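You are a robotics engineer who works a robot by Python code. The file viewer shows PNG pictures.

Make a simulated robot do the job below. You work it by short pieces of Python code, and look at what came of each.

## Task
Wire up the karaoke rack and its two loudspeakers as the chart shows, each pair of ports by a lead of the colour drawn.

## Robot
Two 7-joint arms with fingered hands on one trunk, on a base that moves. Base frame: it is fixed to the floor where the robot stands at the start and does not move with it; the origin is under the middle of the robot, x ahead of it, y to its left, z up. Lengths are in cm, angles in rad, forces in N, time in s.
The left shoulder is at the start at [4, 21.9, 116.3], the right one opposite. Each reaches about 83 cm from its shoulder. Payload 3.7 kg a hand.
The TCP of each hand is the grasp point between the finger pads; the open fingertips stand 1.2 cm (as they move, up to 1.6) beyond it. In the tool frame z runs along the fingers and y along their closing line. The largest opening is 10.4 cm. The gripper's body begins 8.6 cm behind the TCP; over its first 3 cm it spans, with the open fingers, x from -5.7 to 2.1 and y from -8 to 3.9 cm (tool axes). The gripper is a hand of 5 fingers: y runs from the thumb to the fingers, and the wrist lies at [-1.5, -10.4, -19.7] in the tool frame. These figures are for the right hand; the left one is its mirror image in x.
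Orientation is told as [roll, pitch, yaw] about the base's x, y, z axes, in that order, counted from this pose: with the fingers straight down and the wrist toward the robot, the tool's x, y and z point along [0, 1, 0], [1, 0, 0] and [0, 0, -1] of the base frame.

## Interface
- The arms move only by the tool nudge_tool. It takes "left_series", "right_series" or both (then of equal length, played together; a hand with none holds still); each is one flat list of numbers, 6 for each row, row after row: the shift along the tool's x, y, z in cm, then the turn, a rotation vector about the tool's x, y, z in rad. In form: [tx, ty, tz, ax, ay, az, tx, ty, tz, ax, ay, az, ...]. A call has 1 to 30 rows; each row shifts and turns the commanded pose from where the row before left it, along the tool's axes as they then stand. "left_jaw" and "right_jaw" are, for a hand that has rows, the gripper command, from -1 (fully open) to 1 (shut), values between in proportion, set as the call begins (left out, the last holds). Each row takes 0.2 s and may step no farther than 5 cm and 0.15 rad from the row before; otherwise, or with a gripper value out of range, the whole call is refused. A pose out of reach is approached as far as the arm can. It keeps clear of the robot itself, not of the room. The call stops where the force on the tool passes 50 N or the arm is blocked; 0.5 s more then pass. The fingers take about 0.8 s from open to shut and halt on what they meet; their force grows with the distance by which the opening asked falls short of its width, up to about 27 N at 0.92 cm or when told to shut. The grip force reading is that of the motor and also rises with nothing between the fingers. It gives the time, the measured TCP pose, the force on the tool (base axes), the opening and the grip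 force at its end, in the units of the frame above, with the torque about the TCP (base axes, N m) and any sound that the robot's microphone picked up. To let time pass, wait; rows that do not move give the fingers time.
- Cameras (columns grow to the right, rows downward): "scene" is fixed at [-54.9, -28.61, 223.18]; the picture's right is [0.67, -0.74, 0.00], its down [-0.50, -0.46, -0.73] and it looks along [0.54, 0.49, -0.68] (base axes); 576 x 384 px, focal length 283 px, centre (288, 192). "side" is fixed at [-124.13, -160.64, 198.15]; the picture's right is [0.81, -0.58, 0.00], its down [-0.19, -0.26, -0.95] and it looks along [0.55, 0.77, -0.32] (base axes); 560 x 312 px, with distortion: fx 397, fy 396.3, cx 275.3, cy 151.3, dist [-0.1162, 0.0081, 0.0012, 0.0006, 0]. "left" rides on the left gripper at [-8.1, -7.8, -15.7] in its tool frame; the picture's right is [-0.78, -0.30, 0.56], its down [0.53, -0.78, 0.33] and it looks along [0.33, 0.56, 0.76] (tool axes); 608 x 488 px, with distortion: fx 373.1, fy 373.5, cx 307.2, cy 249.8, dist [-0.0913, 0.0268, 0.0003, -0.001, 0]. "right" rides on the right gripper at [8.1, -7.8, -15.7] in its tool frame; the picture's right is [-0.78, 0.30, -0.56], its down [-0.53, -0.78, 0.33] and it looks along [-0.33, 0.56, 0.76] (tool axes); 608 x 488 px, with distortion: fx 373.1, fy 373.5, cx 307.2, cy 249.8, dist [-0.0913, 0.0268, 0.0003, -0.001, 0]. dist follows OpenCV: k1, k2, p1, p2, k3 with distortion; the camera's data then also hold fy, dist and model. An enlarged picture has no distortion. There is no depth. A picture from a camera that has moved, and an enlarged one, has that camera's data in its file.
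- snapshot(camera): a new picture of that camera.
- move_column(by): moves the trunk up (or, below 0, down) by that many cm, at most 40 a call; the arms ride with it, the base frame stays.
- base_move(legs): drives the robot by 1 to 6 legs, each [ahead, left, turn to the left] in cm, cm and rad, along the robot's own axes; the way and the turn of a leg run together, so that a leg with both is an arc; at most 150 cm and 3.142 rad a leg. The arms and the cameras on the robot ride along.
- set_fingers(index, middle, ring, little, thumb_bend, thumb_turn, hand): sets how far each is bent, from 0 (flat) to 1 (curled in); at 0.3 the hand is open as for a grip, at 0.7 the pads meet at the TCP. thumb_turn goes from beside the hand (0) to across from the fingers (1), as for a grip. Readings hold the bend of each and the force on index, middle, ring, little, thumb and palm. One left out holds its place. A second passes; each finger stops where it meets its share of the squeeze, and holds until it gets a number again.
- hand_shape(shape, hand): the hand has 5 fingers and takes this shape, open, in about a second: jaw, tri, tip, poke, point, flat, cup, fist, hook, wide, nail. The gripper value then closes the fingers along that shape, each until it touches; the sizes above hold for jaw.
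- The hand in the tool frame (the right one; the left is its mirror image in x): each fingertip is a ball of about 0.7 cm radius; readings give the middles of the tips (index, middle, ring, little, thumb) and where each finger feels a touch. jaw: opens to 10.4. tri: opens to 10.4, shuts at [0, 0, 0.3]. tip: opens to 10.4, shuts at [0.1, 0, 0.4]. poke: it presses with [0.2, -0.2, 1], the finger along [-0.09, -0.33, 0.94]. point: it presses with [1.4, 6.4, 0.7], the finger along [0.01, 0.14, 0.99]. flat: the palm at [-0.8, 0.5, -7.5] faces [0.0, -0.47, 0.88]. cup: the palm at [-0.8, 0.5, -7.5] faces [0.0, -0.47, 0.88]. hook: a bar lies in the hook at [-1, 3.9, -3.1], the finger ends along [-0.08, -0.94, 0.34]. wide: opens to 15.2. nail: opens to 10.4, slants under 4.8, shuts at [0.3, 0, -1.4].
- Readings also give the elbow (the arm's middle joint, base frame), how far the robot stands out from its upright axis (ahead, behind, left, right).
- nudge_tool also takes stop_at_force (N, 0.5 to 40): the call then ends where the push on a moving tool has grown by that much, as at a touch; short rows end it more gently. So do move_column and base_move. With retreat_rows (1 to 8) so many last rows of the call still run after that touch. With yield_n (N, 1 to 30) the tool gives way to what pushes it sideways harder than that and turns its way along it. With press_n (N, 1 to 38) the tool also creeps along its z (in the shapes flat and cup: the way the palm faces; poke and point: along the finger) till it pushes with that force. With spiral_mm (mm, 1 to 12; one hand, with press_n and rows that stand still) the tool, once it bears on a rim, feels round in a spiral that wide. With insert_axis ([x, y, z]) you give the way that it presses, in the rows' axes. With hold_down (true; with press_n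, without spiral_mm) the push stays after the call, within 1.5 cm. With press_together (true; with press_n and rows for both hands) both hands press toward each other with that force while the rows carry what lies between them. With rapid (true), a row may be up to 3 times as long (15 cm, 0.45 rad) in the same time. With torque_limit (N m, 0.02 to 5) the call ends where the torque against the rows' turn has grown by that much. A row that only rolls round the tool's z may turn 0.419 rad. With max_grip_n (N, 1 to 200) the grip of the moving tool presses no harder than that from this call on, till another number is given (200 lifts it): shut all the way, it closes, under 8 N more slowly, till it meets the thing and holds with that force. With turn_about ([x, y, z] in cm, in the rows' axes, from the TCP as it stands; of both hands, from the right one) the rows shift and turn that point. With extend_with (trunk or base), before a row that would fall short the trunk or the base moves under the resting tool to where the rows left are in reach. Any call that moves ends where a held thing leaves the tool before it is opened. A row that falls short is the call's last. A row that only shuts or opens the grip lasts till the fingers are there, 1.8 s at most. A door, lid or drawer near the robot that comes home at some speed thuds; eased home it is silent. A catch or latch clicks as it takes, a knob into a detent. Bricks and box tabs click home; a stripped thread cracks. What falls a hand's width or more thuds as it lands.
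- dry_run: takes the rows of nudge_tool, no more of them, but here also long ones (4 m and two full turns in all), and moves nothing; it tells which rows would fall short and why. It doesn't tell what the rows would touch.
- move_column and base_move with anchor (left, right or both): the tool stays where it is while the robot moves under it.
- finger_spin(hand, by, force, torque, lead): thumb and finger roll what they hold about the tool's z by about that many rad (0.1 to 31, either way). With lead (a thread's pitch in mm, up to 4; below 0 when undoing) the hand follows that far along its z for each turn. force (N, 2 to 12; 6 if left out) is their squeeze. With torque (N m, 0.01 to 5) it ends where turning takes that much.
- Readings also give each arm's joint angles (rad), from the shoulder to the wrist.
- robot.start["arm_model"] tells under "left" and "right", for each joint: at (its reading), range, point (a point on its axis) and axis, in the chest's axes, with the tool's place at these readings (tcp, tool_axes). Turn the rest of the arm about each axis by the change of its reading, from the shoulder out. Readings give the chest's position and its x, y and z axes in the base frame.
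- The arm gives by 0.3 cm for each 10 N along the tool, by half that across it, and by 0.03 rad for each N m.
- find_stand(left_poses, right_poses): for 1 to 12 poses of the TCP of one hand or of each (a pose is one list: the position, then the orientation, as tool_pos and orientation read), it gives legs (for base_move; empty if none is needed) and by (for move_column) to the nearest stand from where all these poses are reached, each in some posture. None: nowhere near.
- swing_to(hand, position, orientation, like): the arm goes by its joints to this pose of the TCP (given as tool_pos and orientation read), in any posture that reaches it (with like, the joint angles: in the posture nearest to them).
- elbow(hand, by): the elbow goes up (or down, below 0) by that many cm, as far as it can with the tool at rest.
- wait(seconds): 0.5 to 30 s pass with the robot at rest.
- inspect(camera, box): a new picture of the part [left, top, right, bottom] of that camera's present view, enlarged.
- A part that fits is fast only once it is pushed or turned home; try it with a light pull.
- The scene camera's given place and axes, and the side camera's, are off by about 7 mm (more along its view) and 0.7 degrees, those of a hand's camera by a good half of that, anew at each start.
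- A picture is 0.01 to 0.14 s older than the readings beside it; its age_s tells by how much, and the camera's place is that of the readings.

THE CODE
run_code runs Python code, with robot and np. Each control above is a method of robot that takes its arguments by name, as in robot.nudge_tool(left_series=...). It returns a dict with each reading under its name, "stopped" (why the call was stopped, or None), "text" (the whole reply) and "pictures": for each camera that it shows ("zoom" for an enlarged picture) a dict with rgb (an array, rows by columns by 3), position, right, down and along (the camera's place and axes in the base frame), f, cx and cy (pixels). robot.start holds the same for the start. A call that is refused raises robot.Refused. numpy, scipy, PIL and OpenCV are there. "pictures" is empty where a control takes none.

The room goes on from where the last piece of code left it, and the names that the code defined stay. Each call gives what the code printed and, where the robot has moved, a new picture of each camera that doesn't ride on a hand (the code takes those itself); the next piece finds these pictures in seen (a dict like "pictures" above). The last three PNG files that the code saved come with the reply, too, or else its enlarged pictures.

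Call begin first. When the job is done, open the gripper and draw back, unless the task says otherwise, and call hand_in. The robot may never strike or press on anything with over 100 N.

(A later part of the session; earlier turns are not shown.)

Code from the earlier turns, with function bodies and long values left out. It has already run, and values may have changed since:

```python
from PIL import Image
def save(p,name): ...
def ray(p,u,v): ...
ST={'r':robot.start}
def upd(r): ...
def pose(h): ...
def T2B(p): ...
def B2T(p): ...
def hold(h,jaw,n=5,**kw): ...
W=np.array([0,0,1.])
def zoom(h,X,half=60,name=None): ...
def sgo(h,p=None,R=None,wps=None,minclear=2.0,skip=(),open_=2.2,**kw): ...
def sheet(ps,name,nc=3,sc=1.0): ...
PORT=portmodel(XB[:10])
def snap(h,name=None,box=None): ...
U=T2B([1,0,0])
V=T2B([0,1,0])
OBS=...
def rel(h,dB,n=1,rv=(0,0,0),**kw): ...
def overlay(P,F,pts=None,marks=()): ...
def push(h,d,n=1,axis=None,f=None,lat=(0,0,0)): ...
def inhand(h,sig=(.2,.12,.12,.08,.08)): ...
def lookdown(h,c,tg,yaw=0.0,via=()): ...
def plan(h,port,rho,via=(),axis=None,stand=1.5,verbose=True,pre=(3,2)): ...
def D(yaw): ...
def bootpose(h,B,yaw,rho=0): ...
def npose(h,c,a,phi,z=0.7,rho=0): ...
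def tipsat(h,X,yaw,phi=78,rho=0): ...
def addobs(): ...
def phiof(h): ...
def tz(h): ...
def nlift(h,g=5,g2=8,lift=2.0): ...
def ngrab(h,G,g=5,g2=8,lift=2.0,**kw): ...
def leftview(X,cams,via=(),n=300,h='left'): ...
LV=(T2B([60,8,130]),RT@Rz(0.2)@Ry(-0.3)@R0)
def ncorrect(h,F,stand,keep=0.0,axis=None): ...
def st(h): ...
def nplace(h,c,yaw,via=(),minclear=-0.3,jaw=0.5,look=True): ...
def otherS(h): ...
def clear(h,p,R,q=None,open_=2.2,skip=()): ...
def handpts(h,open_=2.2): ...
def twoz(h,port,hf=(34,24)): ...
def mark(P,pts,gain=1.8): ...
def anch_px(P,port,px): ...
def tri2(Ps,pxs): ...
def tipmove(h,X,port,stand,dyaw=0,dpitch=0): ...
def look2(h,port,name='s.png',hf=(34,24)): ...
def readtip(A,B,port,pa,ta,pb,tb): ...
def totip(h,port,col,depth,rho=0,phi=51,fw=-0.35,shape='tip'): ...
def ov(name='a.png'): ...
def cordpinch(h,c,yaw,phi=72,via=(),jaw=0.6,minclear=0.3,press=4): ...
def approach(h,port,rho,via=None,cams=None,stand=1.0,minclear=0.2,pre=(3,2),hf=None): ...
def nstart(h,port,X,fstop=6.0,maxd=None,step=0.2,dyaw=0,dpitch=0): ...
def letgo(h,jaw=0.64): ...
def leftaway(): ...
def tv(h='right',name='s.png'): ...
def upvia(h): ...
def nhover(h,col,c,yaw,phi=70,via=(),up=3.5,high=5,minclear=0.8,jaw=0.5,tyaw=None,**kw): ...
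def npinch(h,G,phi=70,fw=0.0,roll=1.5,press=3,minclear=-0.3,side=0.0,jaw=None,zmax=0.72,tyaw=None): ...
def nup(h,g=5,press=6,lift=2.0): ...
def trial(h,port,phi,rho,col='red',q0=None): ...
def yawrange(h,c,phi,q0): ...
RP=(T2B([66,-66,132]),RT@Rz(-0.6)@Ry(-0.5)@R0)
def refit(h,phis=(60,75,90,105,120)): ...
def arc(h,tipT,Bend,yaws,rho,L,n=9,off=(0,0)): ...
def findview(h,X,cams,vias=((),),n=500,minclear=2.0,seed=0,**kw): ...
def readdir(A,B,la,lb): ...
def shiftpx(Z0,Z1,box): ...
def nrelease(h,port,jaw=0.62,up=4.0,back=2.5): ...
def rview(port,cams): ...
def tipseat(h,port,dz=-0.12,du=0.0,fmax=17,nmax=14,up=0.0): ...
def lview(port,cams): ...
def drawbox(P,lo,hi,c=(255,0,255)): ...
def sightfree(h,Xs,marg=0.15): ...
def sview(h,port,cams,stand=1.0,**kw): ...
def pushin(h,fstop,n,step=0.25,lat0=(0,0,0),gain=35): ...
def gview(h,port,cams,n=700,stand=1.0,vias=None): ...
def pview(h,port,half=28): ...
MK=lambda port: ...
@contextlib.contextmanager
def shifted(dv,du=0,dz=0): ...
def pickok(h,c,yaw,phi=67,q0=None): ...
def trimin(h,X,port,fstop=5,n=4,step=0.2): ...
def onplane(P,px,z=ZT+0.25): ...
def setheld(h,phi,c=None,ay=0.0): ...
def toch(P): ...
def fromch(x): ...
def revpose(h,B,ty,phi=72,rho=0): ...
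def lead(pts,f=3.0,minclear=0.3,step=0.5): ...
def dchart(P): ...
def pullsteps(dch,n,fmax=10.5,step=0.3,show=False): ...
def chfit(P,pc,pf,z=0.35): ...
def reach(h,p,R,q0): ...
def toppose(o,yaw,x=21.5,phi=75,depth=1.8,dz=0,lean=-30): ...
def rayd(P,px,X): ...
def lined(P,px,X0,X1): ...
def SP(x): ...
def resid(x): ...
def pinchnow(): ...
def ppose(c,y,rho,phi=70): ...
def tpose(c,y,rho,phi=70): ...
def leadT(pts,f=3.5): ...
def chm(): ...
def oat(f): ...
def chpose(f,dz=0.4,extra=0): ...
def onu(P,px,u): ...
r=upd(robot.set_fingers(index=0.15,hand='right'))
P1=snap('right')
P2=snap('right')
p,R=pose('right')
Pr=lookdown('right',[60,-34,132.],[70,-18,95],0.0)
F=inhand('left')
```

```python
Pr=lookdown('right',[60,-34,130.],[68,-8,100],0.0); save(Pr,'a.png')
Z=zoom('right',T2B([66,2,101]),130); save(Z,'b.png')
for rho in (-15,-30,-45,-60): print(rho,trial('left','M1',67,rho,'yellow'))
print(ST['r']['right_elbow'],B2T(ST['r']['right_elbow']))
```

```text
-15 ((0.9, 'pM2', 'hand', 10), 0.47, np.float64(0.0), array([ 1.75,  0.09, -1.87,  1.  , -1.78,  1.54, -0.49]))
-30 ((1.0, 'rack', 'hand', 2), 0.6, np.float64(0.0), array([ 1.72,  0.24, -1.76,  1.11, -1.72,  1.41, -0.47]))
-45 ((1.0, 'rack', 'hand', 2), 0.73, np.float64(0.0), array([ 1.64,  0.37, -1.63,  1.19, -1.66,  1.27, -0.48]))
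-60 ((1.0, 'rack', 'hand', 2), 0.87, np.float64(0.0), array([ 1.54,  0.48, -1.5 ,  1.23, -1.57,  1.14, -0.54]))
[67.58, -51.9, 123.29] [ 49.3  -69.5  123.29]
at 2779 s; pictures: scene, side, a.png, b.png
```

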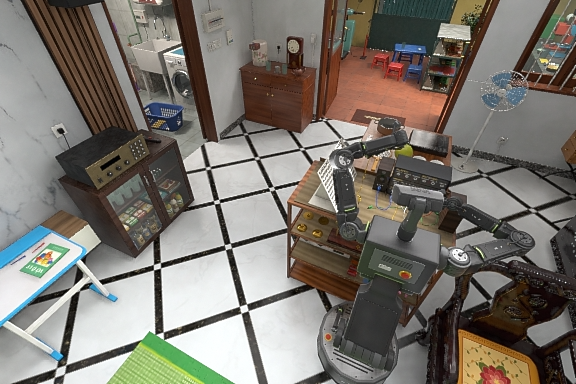

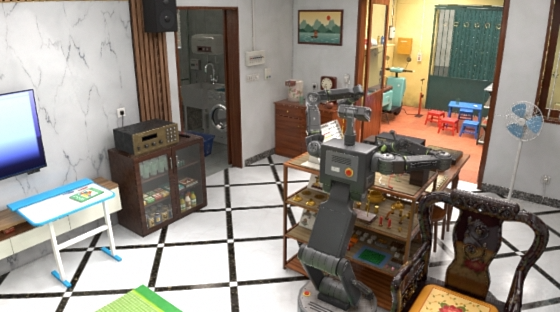

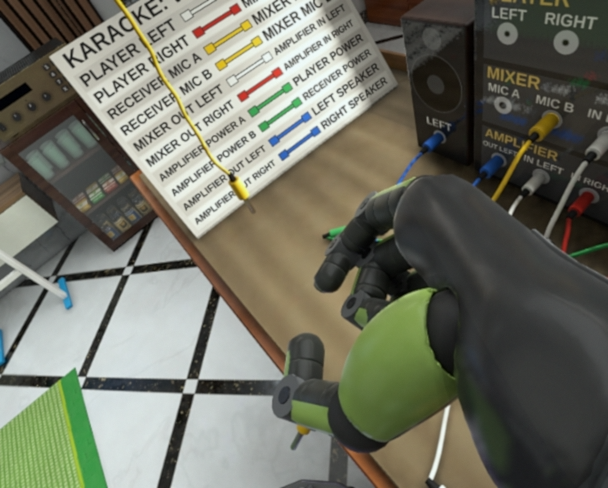

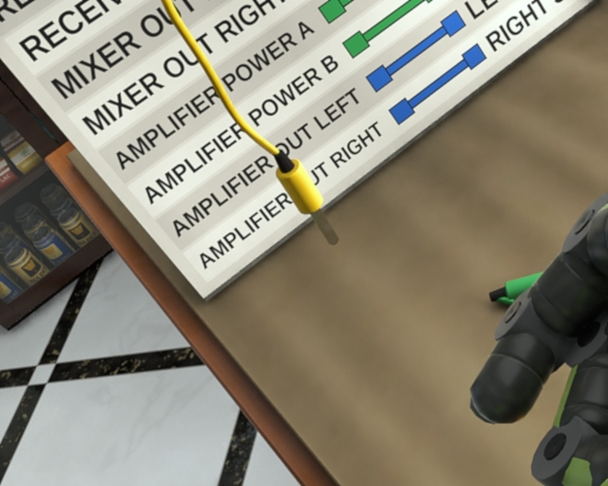

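```python
def onv(P,px,v):
    o,d=ray(P,*px); t=(v-o@V)/(d@V); return B2T(o+t*d)
for v in (1,3): print(onv(Z,(334,243),v).round(1),onv(Z,(280,153),v).round(1))
p,R=pose('right'); sgo('right',T2B([64,-46,122]),RP[1])
w1=arc('left',(66,7.5),(74,-21,113),(10,0),-30,37.5,off=(0,0))
wps,c=plan('left','M1',-30,via=w1,stand=1.1)
sgo('left',wps=w1,step=0.9,astep=0.03,open_=1.3,skip=('tips',),minclear=1.0); upd(robot.wait(seconds=1))
Pr=lookdown('right',[62,-40,132.],[68,-14,100],0.0); save(Pr,'a.png'); st('left')
```

```text
[ 67.    1.  100.9] [ 67.1   1.  107.3]
[67.4  3.  99.3] [ 67.6   3.  106. ]
right t=2782.5 stop: None uvz [ 64.   -45.86 121.89] F(uvz) [-0.61  0.4  -0.7 ] w 2.39 gf 0.0 q [ 2.55  0.73 -1.97  2.46 -1.86  1.88 -1.06]
  span 34.6
check left clear (0.8, 'rack', 'hand', 9) margin 0.02 err 0.07 q [ 1.74  0.2  -1.79  1.05 -1.67  1.43 -0.45]
left t=2795.4 stop: None uvz [ 76.21 -21.52 111.85] F(uvz) [-0.09 -0.29  0.1 ] w 0.65 gf 7.0 q [ 2.19  0.19 -2.02  1.58 -1.28  1.35 -0.07]
   8.4 8.4 [-0.39, 1.01, -1.4] [-0.35, -1.38, -1.49] F [-0.1  0.2 -0.2] gf 7.2 w 0.74 [0.75, 1.0, 1.0, 1.0, 0.5, 1.0]
at 2800 s; pictures: scene, side, a.png
```

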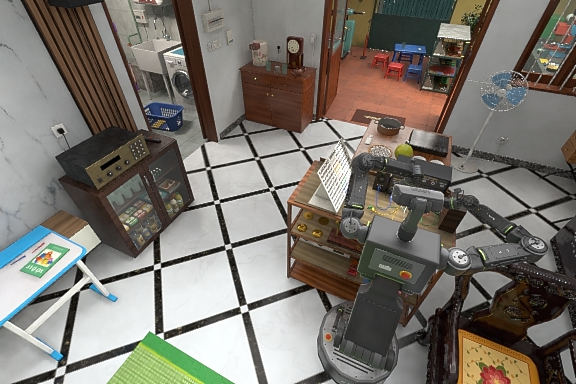

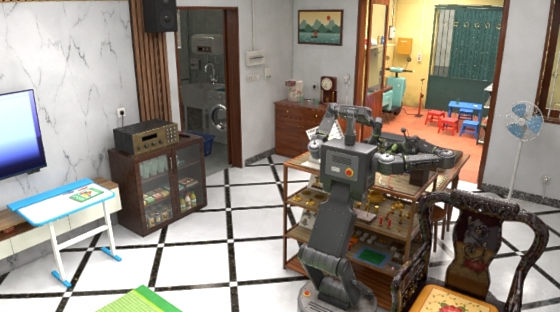

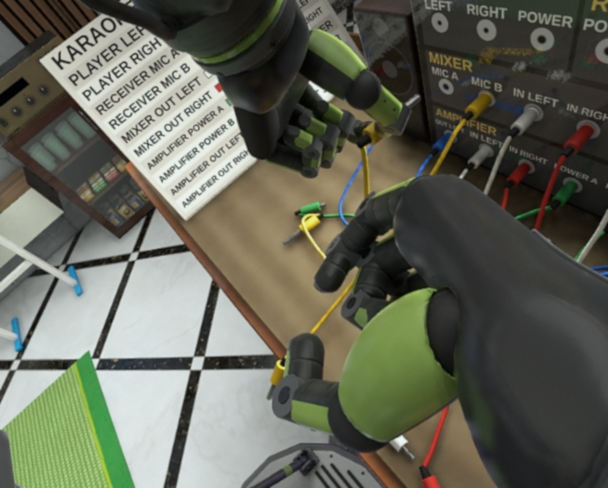

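```python
Z=zoom('right',T2B([69,-7,95.5]),130); save(Z,'a.png'); save(snap('left'),'b.png')
for px in [(285,243),(318,216),(303,225),(322,255)]: print(onplane(Pr,px,95.3).round(1))
```

```text
[67.8 -7.  95.3]
[73.4 -7.5 95.3]
[71.2 -6.8 95.3]
[ 69.6 -12.6  95.3]
at 2800 s; pictures: a.png, b.png
```

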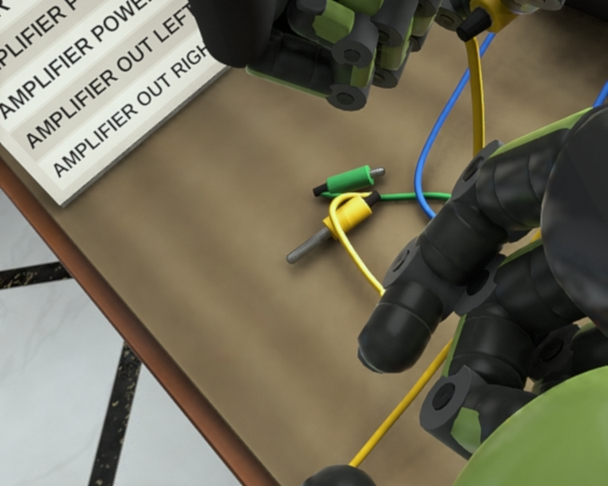

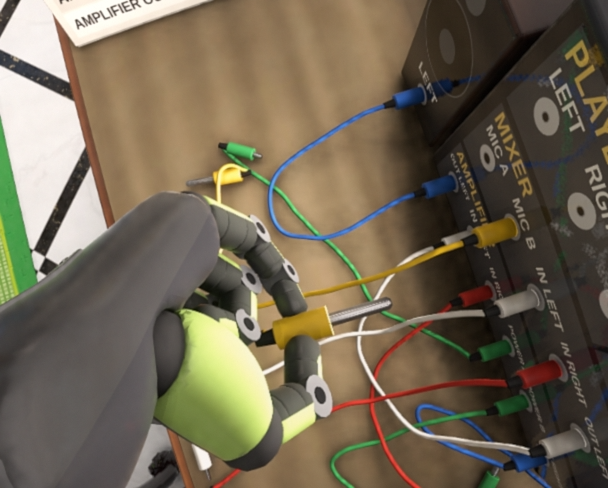

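```python
p,R=pose('right'); sgo('right',T2B([62,-46,122]),RP[1])
sgo('left',wps=[bootpose('left',(71,-10,124),0,-15),bootpose('left',(70,-6,134),5,-5),bootpose('left',(65.5,6,135),10,0)],step=0.9,astep=0.03,open_=1.3,skip=('tips',),minclear=1.0)
Pr=lookdown('right',[60,-34,130.],[68,-8,100],0.0); upd(robot.wait(seconds=10))
Z=zoom('right',T2B([66,5,101]),130); save(Z,'a.png'); Zl=snap('left'); save(Zl,'b.png')
```

```text
Traceback (most recent call last):
  File "code411", line 1, in <module>
    p,R=pose('right'); sgo('right',T2B([62,-46,122]),RP[1])
                       ~~~^^^^^^^^^^^^^^^^^^^^^^^^^^^^^^^^^
  File "code32", line 50, in sgo
    if c['clear'][0]<minclear or c['err']>0.5: raise RuntimeError('unsafe path %s %s margin %.2f err %.2f q %s'%(h,c['clear'],c['margin'],c['err'],c['end'][2]))
                                               ^^^^^^^^^^^^^^^^^^^^^^^^^^^^^^^^^^^^^^^^^^^^^^^^^^^^^^^^^^^^^^^^^^^^^^^^^^^^^^^^^^^^^^^^^^^^^^^^^^^^^^^^^^^^^^^^^
RuntimeError: unsafe path right (7.0, 'other arm', '', 0) margin 0.02 err 1.29 q [ 2.59  0.73 -1.96  2.49 -1.79  1.9  -1.01]
at 2800 s; pictures: none, as the robot has not moved
```

```python
sgo('right',T2B([66,-46,123]),RP[1])
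sgo('left',wps=[bootpose('left',(71,-10,124),0,-15),bootpose('left',(70,-6,134),5,-5),bootpose('left',(65.5,6,135),10,0)],step=0.9,astep=0.03,open_=1.3,skip=('tips',),minclear=1.0)
Pr=lookdown('right',[60,-34,130.],[68,-8,100],0.0); upd(robot.wait(seconds=10))
Z=zoom('right',T2B([66,5,101]),130); save(Z,'a.png'); Zl=snap('left'); save(Zl,'b.png')
```

```text
right t=2804.6 stop: None uvz [ 65.86 -45.84 122.93] F(uvz) [-0.32  0.31  0.3 ] w 2.39 gf 0.2 q [ 2.57  0.71 -2.02  2.39 -1.88  1.83 -1.11]
left t=2814.8 stop: None uvz [ 67.62   6.29 133.85] F(uvz) [-0.02 -0.41 -0.9 ] w 0.69 gf 7.6 q [ 2.73  0.55 -2.19  1.64 -1.35  2.02 -0.59]
at 2830 s; pictures: scene, side, a.png, b.png
```

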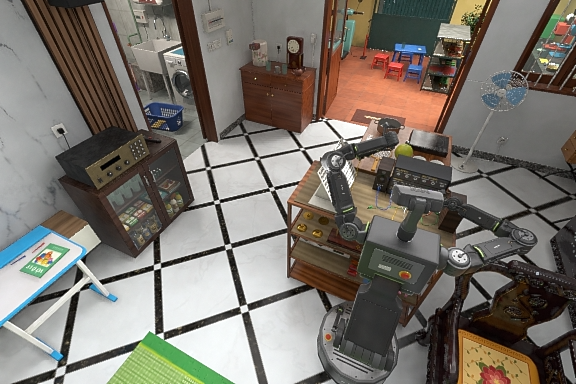

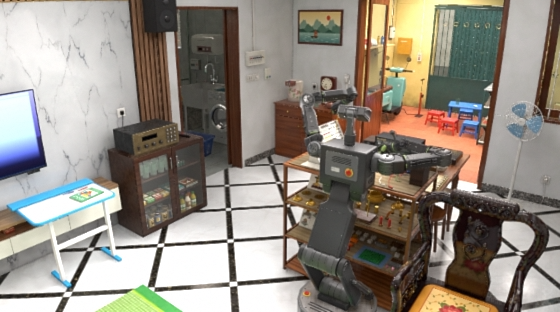

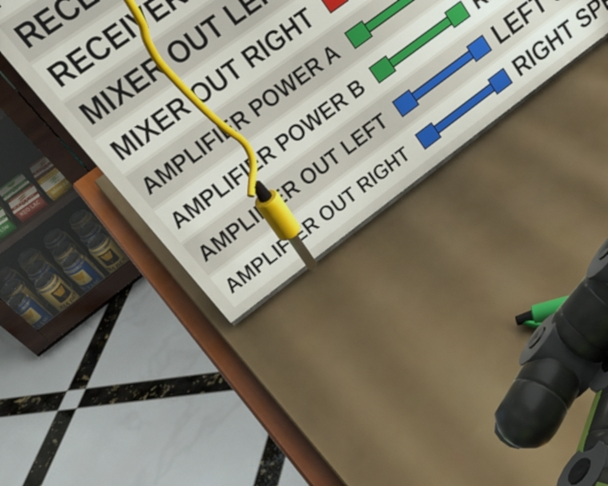

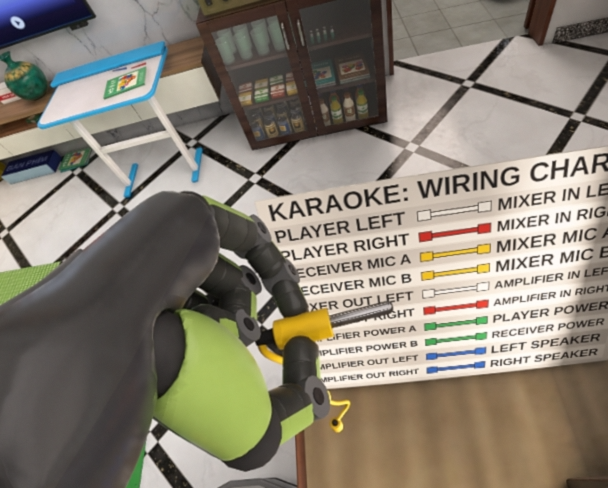

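```python
Zl=zoom('left',T2B([66,5,101]),70); Z=zoom('right',T2B([66,5,101]),130); sheet([Zl['rgb'],Z['rgb']],'a.png',nc=2)
print(onv(Z,(313,268),5),onv(Z,(313,268),6),onv(Z,(313,268),7))
```

```text
[65.37  5.   99.83] [65.51  6.   99.06] [65.65  7.   98.29]
at 2831 s; pictures: a.png
```

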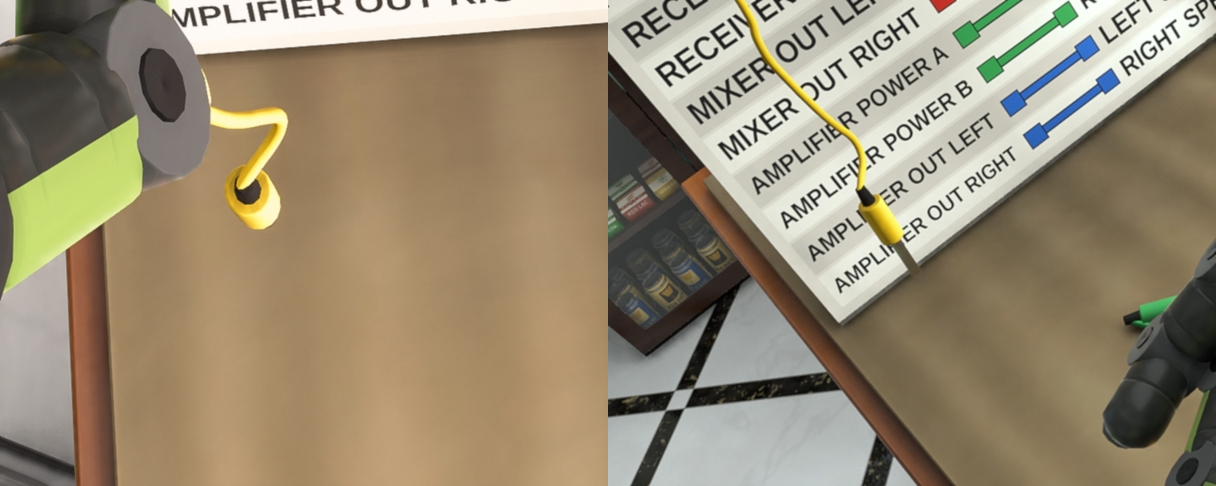

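```python
Pr=lookdown('right',[62,-41,132.],[68,-14,100],0.0)
w1=[bootpose('left',(65.5,7,131.2),10,0)]+arc('left',(65.5,7.5),(72,-20.5,112),(10,0),-30,34.6,off=(0,0))[1:]
sgo('left',wps=w1[:4],step=0.7,astep=0.03,open_=1.3,skip=('tips',),minclear=1.0); Z1=zoom('right',T2B([66,0,98]),130)
sgo('left',wps=w1[4:],step=0.7,astep=0.03,open_=1.3,skip=('tips',),minclear=1.0); upd(robot.wait(seconds=1)); Z2=zoom('right',T2B([66,0,98]),130)
sheet([Z1['rgb'],Z2['rgb']],'a.png',nc=2); save(snap('left'),'b.png'); st('left')
```

```text
span 33.3
left t=2839.1 stop: None uvz [ 70.84  -5.12 125.43] F(uvz) [-0.01  0.32  0.7 ] w 0.67 gf 7.3 q [ 2.55  0.42 -2.1   1.7  -1.2   1.77 -0.29]
left t=2847.0 stop: None uvz [ 74.14 -21.18 110.73] F(uvz) [-0.04  0.22  0.7 ] w 0.68 gf 7.5 q [ 2.21  0.21 -2.04  1.69 -1.3   1.32  0.  ]
   7.8 7.5 [-0.44, 0.99, -1.26] [-0.25, -1.36, -1.55] F [-0.1  0.1 -0. ] gf 7.2 w 0.68 [0.74, 1.0, 1.0, 1.0, 0.5, 1.0]
at 2848 s; pictures: scene, side, a.png, b.png
```

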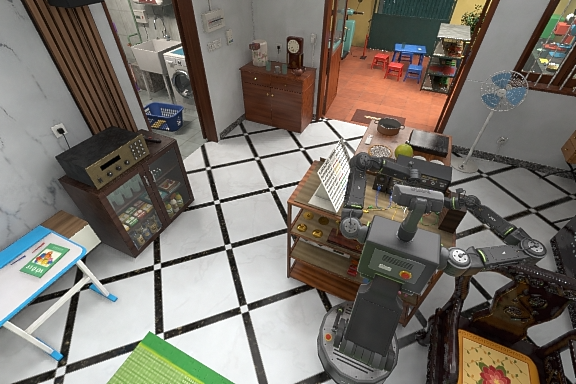

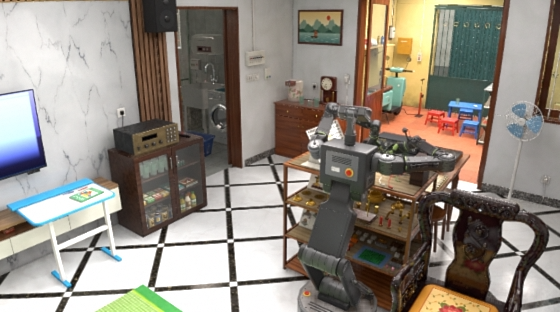

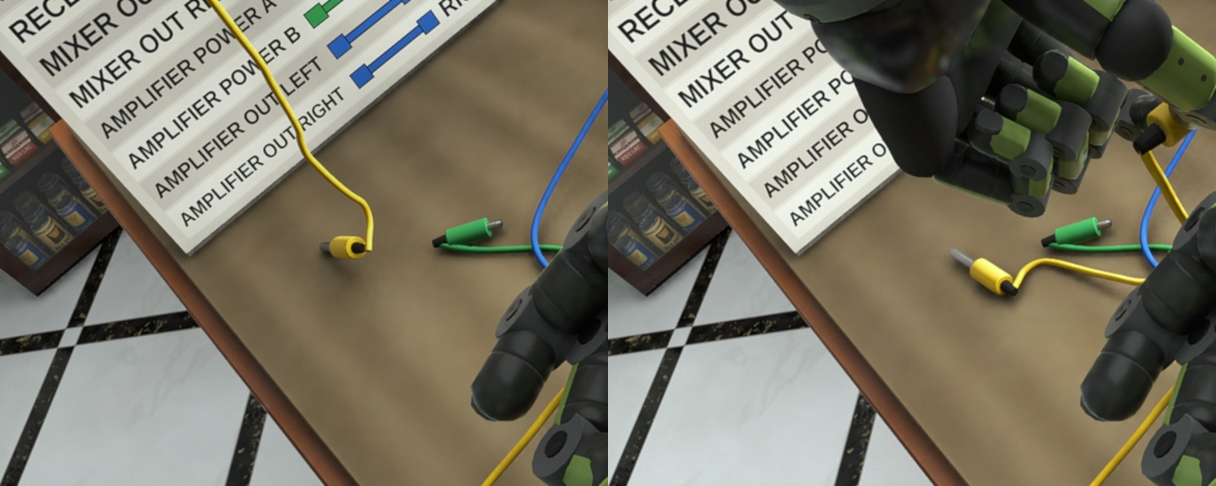

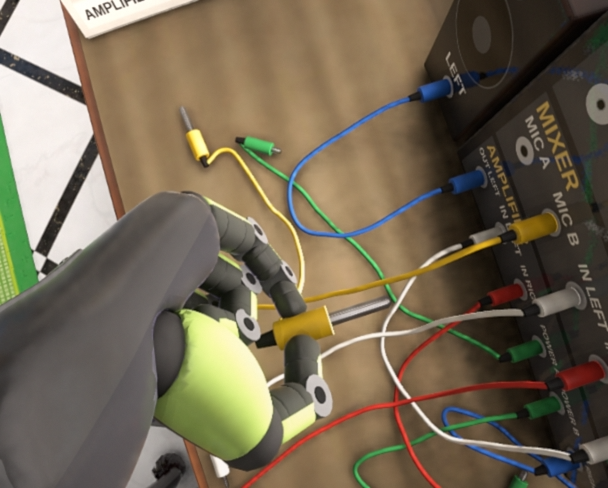

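```python
F=inhand('left',sig=(.1,.08,.08,.05,.05))
wps,c=plan('left','M1',-30,stand=1.1)
sgo('left',wps=wps,minclear=0.2,skip=('tips',),open_=1.3,step=1.0); upd(robot.wait(seconds=0.5))
ok=sview('right','M1',[[78,-48,120],[74,-46,118],[72,-44,118],[78,-40,118],[80,-38,116]],n=1000)
A,B=look2('left','M1',hf=(40,26))
```

```text
held 7.8 7.5 ct [-0.36  0.   -1.01] at [-0.9  -0.04  0.43] [(0.51, 98)] tips [-0.44, 0.99, -1.26] [-0.25, -1.36, -1.55]
check left clear (0.8, 'rack', 'hand', 9) margin 0.57 err 0.00 q [ 1.75  0.23 -1.79  1.12 -1.7   1.4  -0.4 ]
left t=2851.4 stop: None uvz [ 85.37 -15.42 104.14] F(uvz) [-0.13  0.25 -0.6 ] w 0.68 gf 7.1 q [ 1.99  0.23 -2.15  1.37 -1.44  1.19 -0.25]
  candidates 11
  cam [ 78.26 -36.43 120.38] tcp [ 74.15 -24.76 106.24]
None None
at 2855 s; pictures: scene, side, s.png
```

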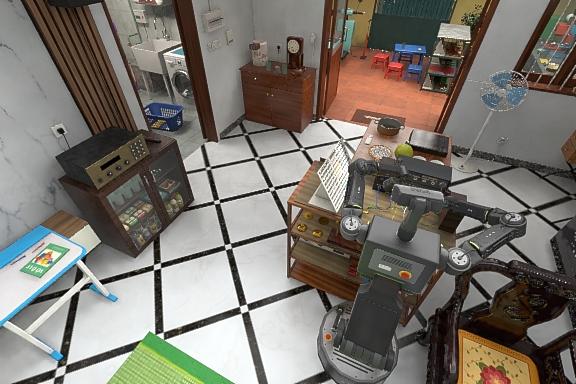

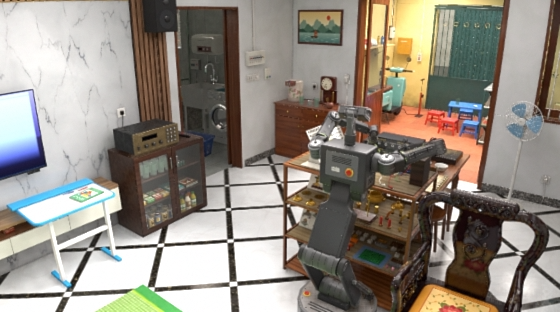

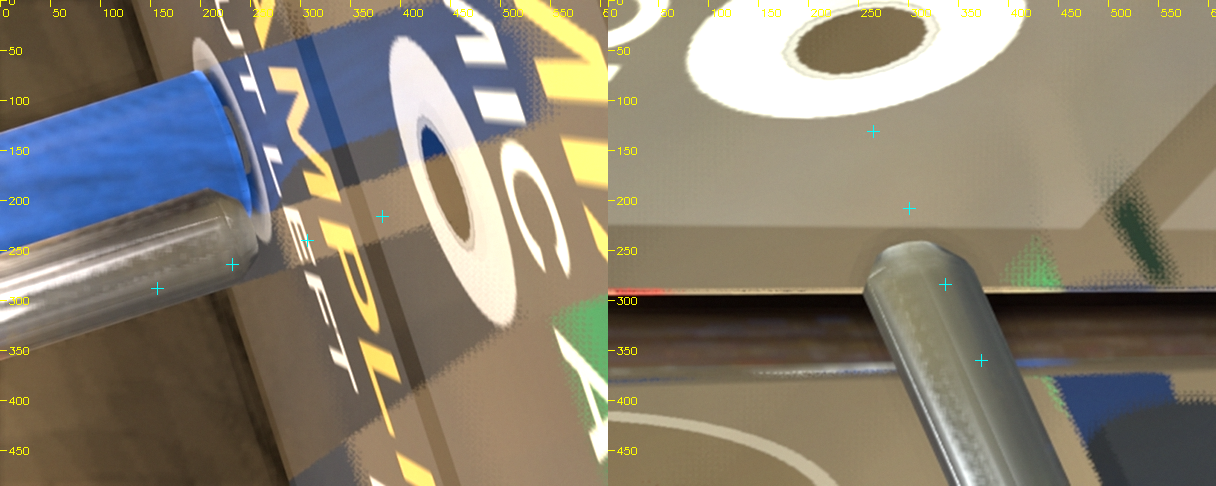

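```python
Hh,res=tri2([A,B],[(446,185),(252,41)]); print(B2T(Hh-PORT['M1']),res)
X=readtip(A,B,'M1',(446,185),(238,229),(252,41),(302,253))
y,pt=readdir(A,B,[(0,302),(238,229)],[(395,485),(305,262)])
```

```text
[ 0.54  0.02 -0.2 ] [0.054, 0.054]
  tip-port [-1.33  0.15  0.21] [0.034, 0.034] pinch->tip yaw 0.5 pitch 0.1
  dir yaw -1.0 pitch -2.9 (planes 63 deg apart)
at 2855 s; pictures: none, as the robot has not moved
```

```python
r=tipmove('left',X,'M1',0.5,0,1.5)
off_=Hh-PORT['M1']
for k in PORT: PORT[k]=PORT[k]+off_
A,B=look2('left','M1',hf=(40,26))
```

```text
None None
at 2856 s; pictures: scene, side, s.png
```

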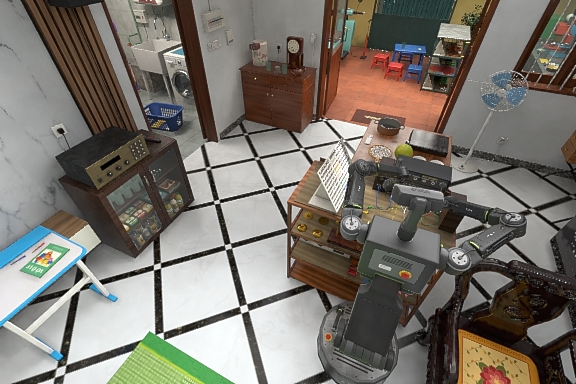

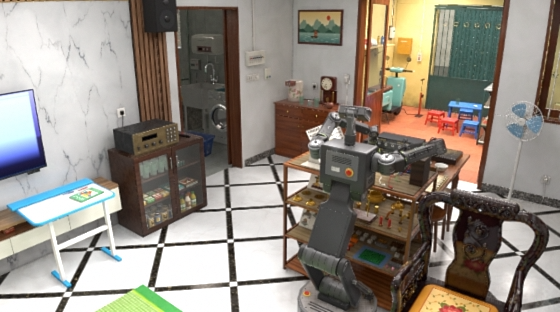

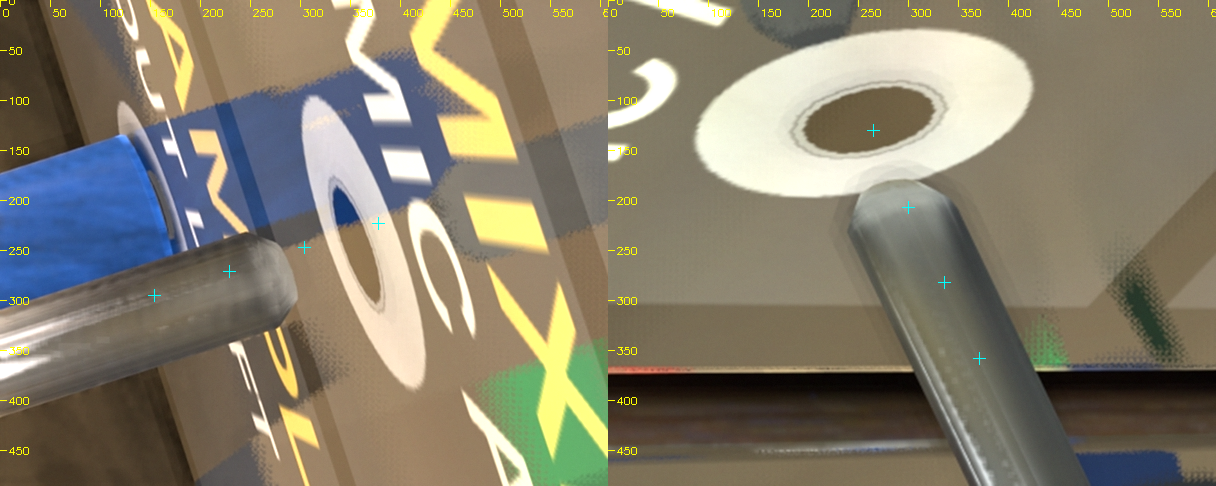

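```python
X=readtip(A,B,'M1',(358,247),(283,274),(261,120),(294,196))
r=trimin('left',X,'M1',fstop=5,n=6,step=0.25)
A,B=look2('left','M1',hf=(60,40))
```

```text
tip-port [-0.51 -0.01  0.03] [0.003, 0.003] pinch->tip yaw -0.2 pitch -2.6
  trim [ 0.    0.01 -0.03] 0.51
  push 0.39  uvz [ 86.6  -15.53 103.89] F [ 0.3  0.1 -0. ] T [-0.04 -0.03  0.02] fing 7.8 7.8  
  push 0.25  uvz [ 86.84 -15.39 103.87] F [-0.2  0.5  0. ] T [ 0.    0.01 -0.01] fing 7.8 7.7  
  push 0.25  uvz [ 86.99 -15.55 103.81] F [-0.4 -0.2 -0.2] T [-0.04  0.03  0.  ] fing 7.8 7.7  
  push 0.25  uvz [ 87.48 -15.45 103.94] F [ 0.   0.  -0.4] T [-0.02  0.01 -0.01] fing 7.8 7.7  
  push 0.25  uvz [ 87.68 -15.6  103.8 ] F [ 0.4  0.2 -0. ] T [-0.02 -0.03  0.04] fing 7.9 7.5  
  push 0.25  uvz [ 87.79 -15.54 103.86] F [-1.2  0.5 -0.3] T [-0.02 -0.03 -0.01] fing 8.2 7.7  
  push 0.25  uvz [ 88.   -15.59 103.83] F [-3.3  0.5 -0.6] T [-0.04  0.    0.06] fing 14.9 13.8  
   14.9 13.8 [-0.44, 0.99, -1.26] [-0.35, -1.31, -1.51] F [-3.3  0.5 -0.6] gf 15.7 w 0.63 [0.74, 1.0, 1.0, 1.0, 0.5, 1.0]
None M1
at 2865 s; pictures: scene, side, s.png
```

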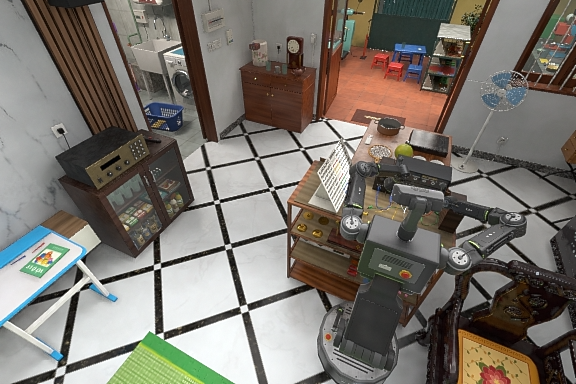

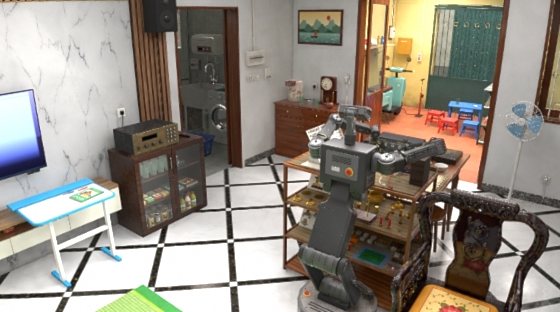

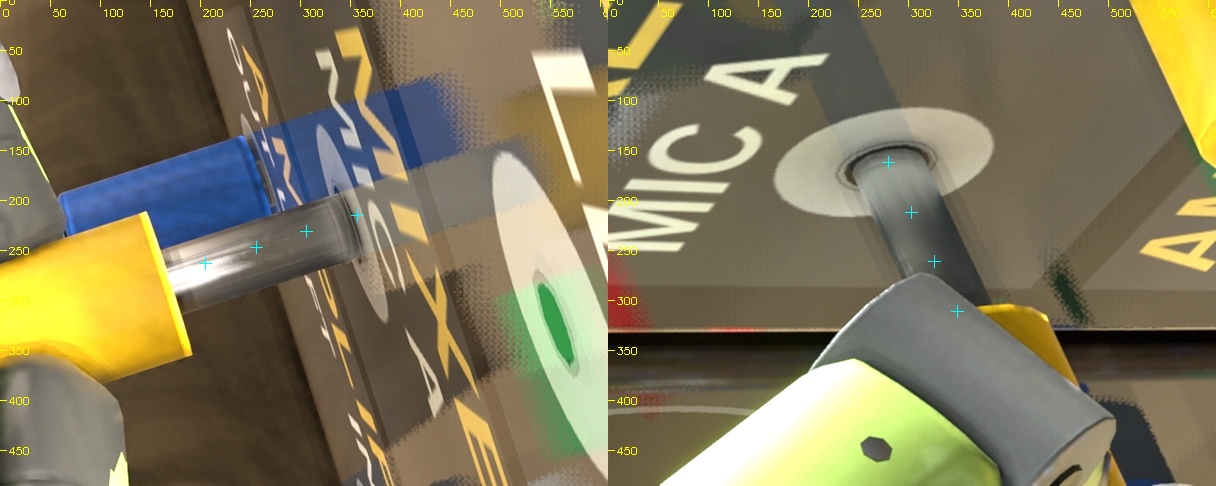

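```python
hold('left',1,n=2,max_grip_n=18)
r=pushin('left',14,10,step=0.22)
A,B=look2('left','M1',hf=(60,40))
```

```text
push 0.22  uvz [ 88.32 -15.64 103.89] F [-2.2  0.  -0.4] T [0.02 0.   0.04] fing 16.5 15.8  
  push 0.22  uvz [ 88.43 -15.49 103.93] F [-1.3 -0.9 -0. ] T [ 0.01 -0.    0.01] fing 8.8 9.1  
  push 0.22  uvz [ 88.63 -15.46 103.81] F [-4.   0.4  0.4] T [-0.   -0.01  0.01] fing 16.5 16.4  
  push 0.22  uvz [ 88.82 -15.56 103.98] F [-6.3  0.1 -0.5] T [-0.   -0.07  0.04] fing 17.1 16.7  
  push 0.22  uvz [ 88.91 -15.5  103.89] F [-9.2  0.1  0. ] T [-0.05 -0.08  0.06] fing 17.6 16.7  
  push 0.22  uvz [ 89.19 -15.6  103.87] F [-7.4  0.6 -0.2] T [-0.02 -0.08  0.08] fing 17.7 16.9  
  push 0.22  uvz [ 89.38 -15.55 103.86] F [-7.6  0.4 -0. ] T [-0.   -0.07  0.05] fing 17.8 17.1  
  push 0.22  uvz [ 89.57 -15.62 103.82] F [-7.9  0.8  0.6] T [-0.02 -0.13  0.04] fing 17.9 17.0  
  push 0.22  uvz [ 89.82 -15.49 103.89] F [-7.9  0.1 -0.2] T [ 0.05 -0.1   0.01] fing 17.1 15.8 ['heard: snap'] 
   17.1 15.8 [-0.29, 0.96, -1.25] [-0.29, -1.41, -1.63] F [-7.9  0.1 -0.2] gf 18.4 w 0.67 [0.75, 1.0, 1.0, 1.0, 0.5, 1.0]
None None
at 2875 s; pictures: scene, side, s.png
```

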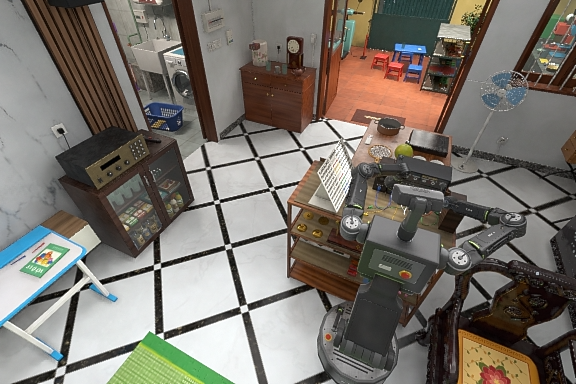

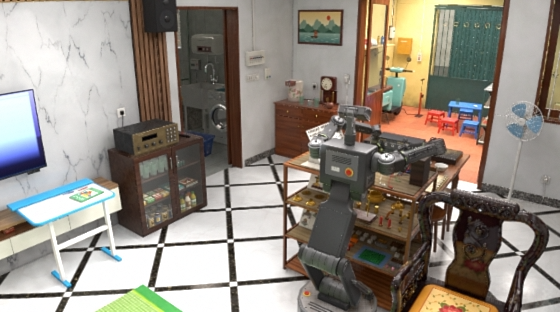

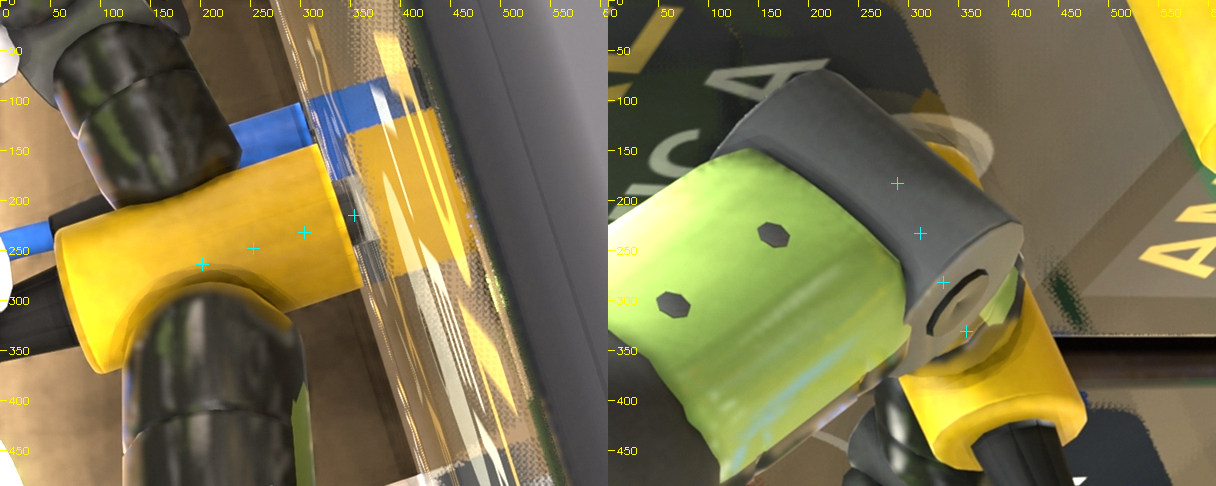

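```python
r=push('left',0.12)
nrelease('left','M1',jaw=0.55)
p,R=pose('right'); sgo('right',p+W*10-V*6-U*3,R,skip=('tips',))
Pl,Pr=ov()
```

```text
push 0.12  uvz [ 89.99 -15.58 103.9 ] F [-8.3  0.3 -0.3] T [-0.03 -0.12  0.03] fing 17.0 15.8  
  pull test 2.3 N 12.1
right t=2884.7 stop: None uvz [ 71.16 -30.57 116.2 ] F(uvz) [ 0.3  -0.72  0.1 ] w 2.39 gf 0.0 q [ 2.14  0.96 -2.05  1.94 -0.95  0.71 -1.28]
at 2893 s; pictures: scene, side, a.png
```

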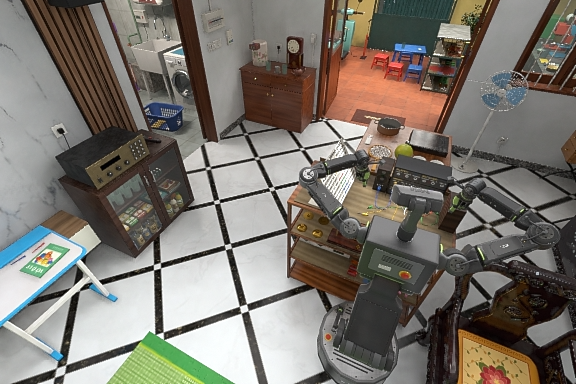

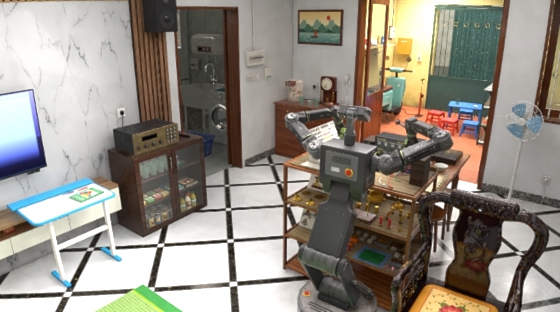

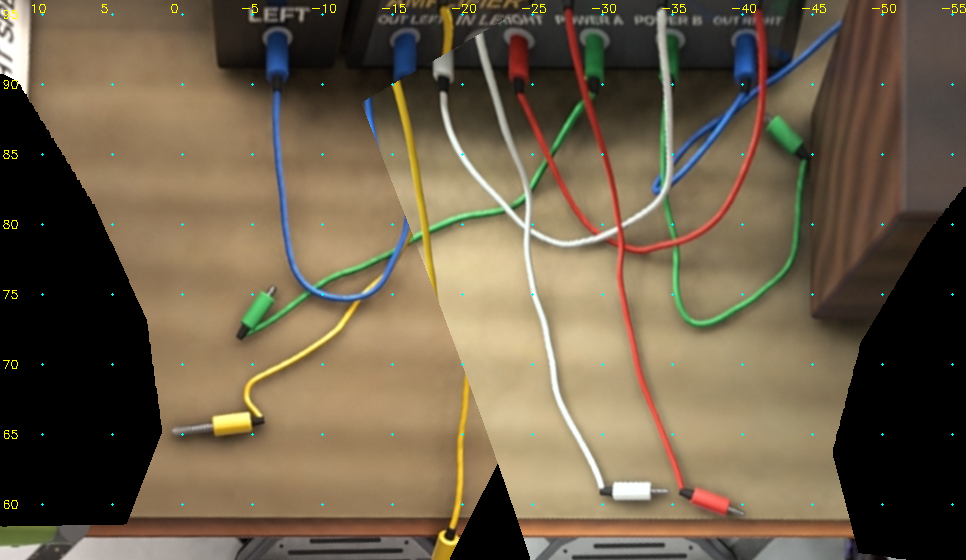

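```python
Z1=zoom('left',T2B([75,-11,96]),130); Z2=snap('left')
sheet([Z1['rgb'],Z2['rgb']],'a.png',nc=2)
for rho in (10,0,-10,-20): print(rho,trial('right','T5',67,rho,'yellow'),trial('right','T6',67,rho,'yellow')[:3])
print(pickok('right',(65.7,-3.5),98,64))
```

```text
10 ((0.4, 'rack', 'hand', 2), 0.37, np.float64(0.0), array([ 1.89,  0.15, -1.92,  1.01, -1.73,  1.63, -0.6 ])) ((0.3, 'spkR', 'hand', 4), 0.39, np.float64(0.0))
0 ((0.4, 'rack', 'hand', 2), 0.3, np.float64(0.0), array([ 1.89,  0.06, -1.98,  0.94, -1.79,  1.71, -0.63])) ((0.4, 'rack', 'hand', 2), 0.33, np.float64(0.0))
-10 ((0.4, 'rack', 'hand', 2), 0.23, np.float64(0.0), array([ 1.86, -0.03, -2.04,  0.87, -1.87,  1.78, -0.68])) ((0.4, 'rack', 'hand', 2), 0.26, np.float64(0.0))
-20 ((0.4, 'rack', 'hand', 2), 0.16, np.float64(0.0), array([ 1.82, -0.11, -2.09,  0.8 , -1.97,  1.84, -0.74])) ((0.4, 'rack', 'hand', 2), 0.2, np.float64(0.0))
(0.37, 8.3)
at 2893 s; pictures: a.png
```

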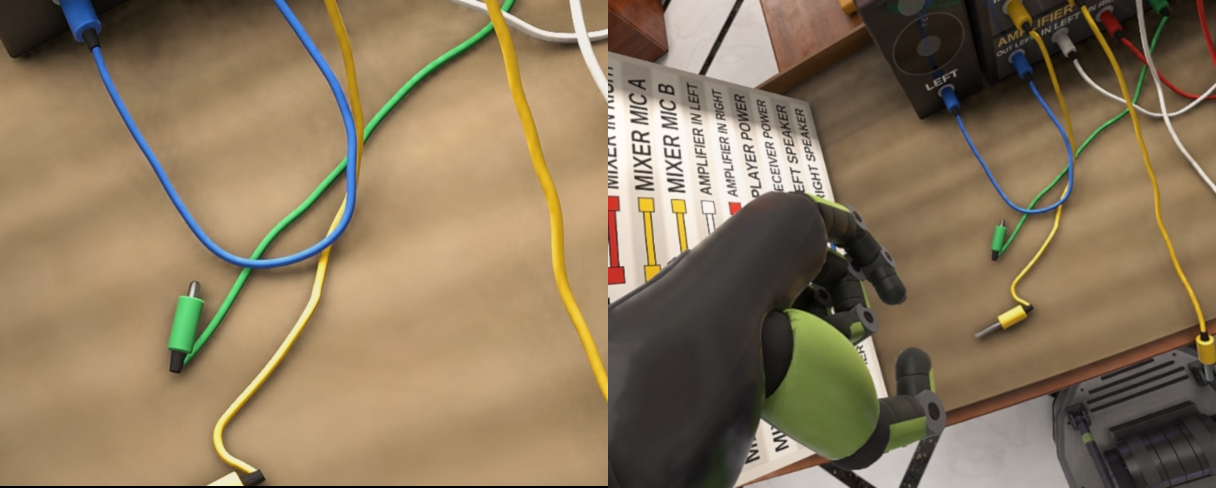

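```python
sgo('left',T2B([64,10,130]),LV[1])
G=nhover('right','yellow',(65.7,-3.5),98,phi=64,jaw=0.5,via=[(T2B([66,-25,116]),npose('right',T2B([65.7,-3.5,95.4]),D(98),64)[1])])
```

```text
left t=2895.6 stop: None uvz [ 64.03   9.84 130.11] F(uvz) [-0.11 -0.7  -0.7 ] w 2.35 gf 0.0 q [ 2.59  1.28 -1.74  2.15 -1.7   1.6  -2.16]
yellow c [65.59 -3.5  95.37] yaw 99.6 pitch 5.1 r 0.700 L 2.600 [(0.41, 117)]
at 2900 s; pictures: scene, side, 3446_zoom.png
```

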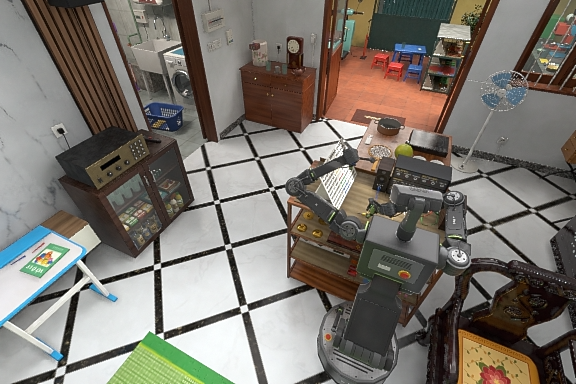

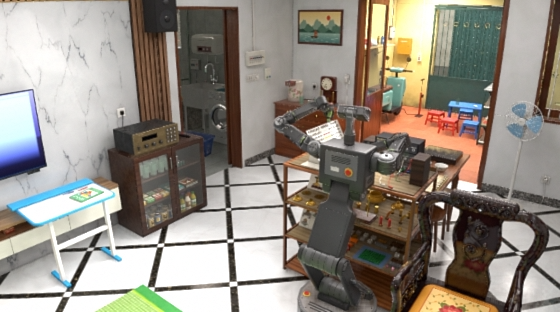

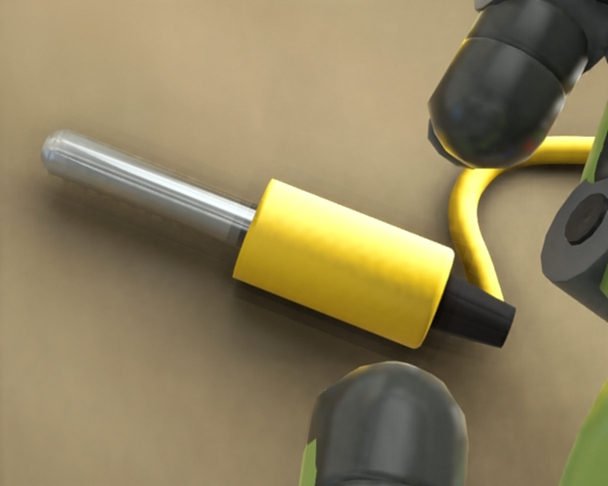

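```python
print(OBS)
def pair(a,b,name='a.png'):
    a=np.asarray(a); b=np.asarray(b); hh=min(a.shape[0],b.shape[0]); Image.fromarray(np.hstack([a[:hh],b[:hh]]).astype(np.uint8)).save(name)
a,G2=npinch('right',G,phi=64,fw=-0.1)
F=nup('right',g=16,press=6)
pair(ST['Zd']['rgb'],overlay(F['Z'],F))
```

```text
{'table': ([57.3, -55, 60], [107, 44, 94.72]), 'rack': ([90.5, -43.2, 95.0], [106, -11.8, 117]), 'spkL': ([90.45, -10.8, 95.0], [105.5, -2.4, 112.6]), 'spkR': ([72.7, -53.3, 94.72], [88.3, -44.6, 112.6]), 'chair': ([41, -115, 0], [63, -59, 106]), 'chairarm': ([0, -115, 0], [61, -57, 72]), 'pB2': ([np.float64(88.07920945119439), np.float64(-20.598803023421883), np.float64(97.25219586976387)], [np.float64(91.07920945119439), np.float64(-19.39880302342188), np.float64(98.45219586976386)]), 'pB6': ([np.float64(88.07920945119439), np.float64(-40.67124232011316), np.float64(97.15219586976386)], [np.float64(91.07920945119439), np.float64(-39.27124232011315), np.float64(98.55219586976386)]), 'pB5': ([np.float64(88.07920945119439), np.float64(-35.555132495940335), np.float64(97.27519586976386)], [np.float64(91.07920945119439), np.float64(-34.40113249594034), np.float64(98.42919586976386)]), 'pB4': ([np.float64(88.07920945119439), np.float64(-30.562022671767515), np.float64(97.27519586976386)], [np.float64(91.07920945119439), np.float64(-29.40802267176752), np.float64(98.42919586976386)]), 'pB3': ([np.float64(88.07920945119439), np.float64(-25.5919128475947), np.float64(97.25219586976387)], [np.float64(91.07920945119439), np.float64(-24.391912847594696), np.float64(98.45219586976386)]), 'pSL': ([np.float64(88.29238946069366), np.float64(-7.298663034073199), np.float64(97.17201284861916)], [np.float64(91.29238946069366), np.float64(-5.8986630340731985), np.float64(98.57201284861917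)]), 'pB1': ([np.float64(88.07920945119439), np.float64(-15.70569319924906), np.float64(97.15219586976386)], [np.float64(91.07920945119439), np.float64(-14.305693199249061), np.float64(98.55219586976386)]), 'pM6': ([np.float64(88.07920945119439), np.float64(-40.57124232011316), np.float64(104.42386102432268)], [np.float64(91.07920945119439), np.float64(-39.371242320113154), np.float64(105.62386102432266)]), 'pM5': ([np.float64(88.07920945119439), np.float64(-35.57813249594034), np.float64(104.42386102432268)], [np.float64(91.07920945119439), np.float64(-34.378132495940335), np.float64(105.62386102432266)]), 'pM3': ([np.float64(88.07920945119439), np.float64(-25.5919128475947), np.float64(104.42386102432268)], [np.float64(91.07920945119439), np.float64(-24.391912847594696), np.float64(105.62386102432266)]), 'pM4': ([np.float64(88.07920945119439), np.float64(-30.58502267176752), np.float64(104.42386102432268)], [np.float64(91.07920945119439), np.float64(-29.385022671767516), np.float64(105.62386102432266)]), 'pM2': ([np.float64(88.07920945119439), np.float64(-20.69880302342188), np.float64(104.32386102432267)], [np.float64(91.07920945119439), np.float64(-19.298803023421883), np.float64(105.72386102432267)]), 'pM1': ([np.float64(88.07920945119439), np.float64(-15.70569319924906), np.float64(104.32386102432267)], [np.float64(91.07920945119439), np.float64(-14.305693199249061), np.float64(105.72386102432267)])}
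  tips z-ZT [0.46 0.52] F [-0.7 -0.3  2.8] [0.0, 0.2, 0.1, 0.0, 2.6, 0.1] [None, None, None, None, [-0.2, -2.26, -0.77]]
  closed  [13.0, 0.0, 0.0, 0.0, 17.2, 0.0] 0.92 [0.4  0.46]
  held 5.8 5.6 ct [ 0.39 -0.11 -1.49] at [ 0.91 -0.03  0.41] [(0.38, 105)] tips [0.28, 1.12, -1.39] [0.32, -1.33, -1.51]
  phi 65.7 [-0.08  0.06]
   5.8 5.6 [0.28, 1.12, -1.39] [0.32, -1.33, -1.51] F [ 0.2 -0.1 -0. ] gf 6.9 w 0.89 [0.74, 1.0, 1.0, 1.0, 0.5, 1.0]
at 2908 s; pictures: scene, side, a.png
```

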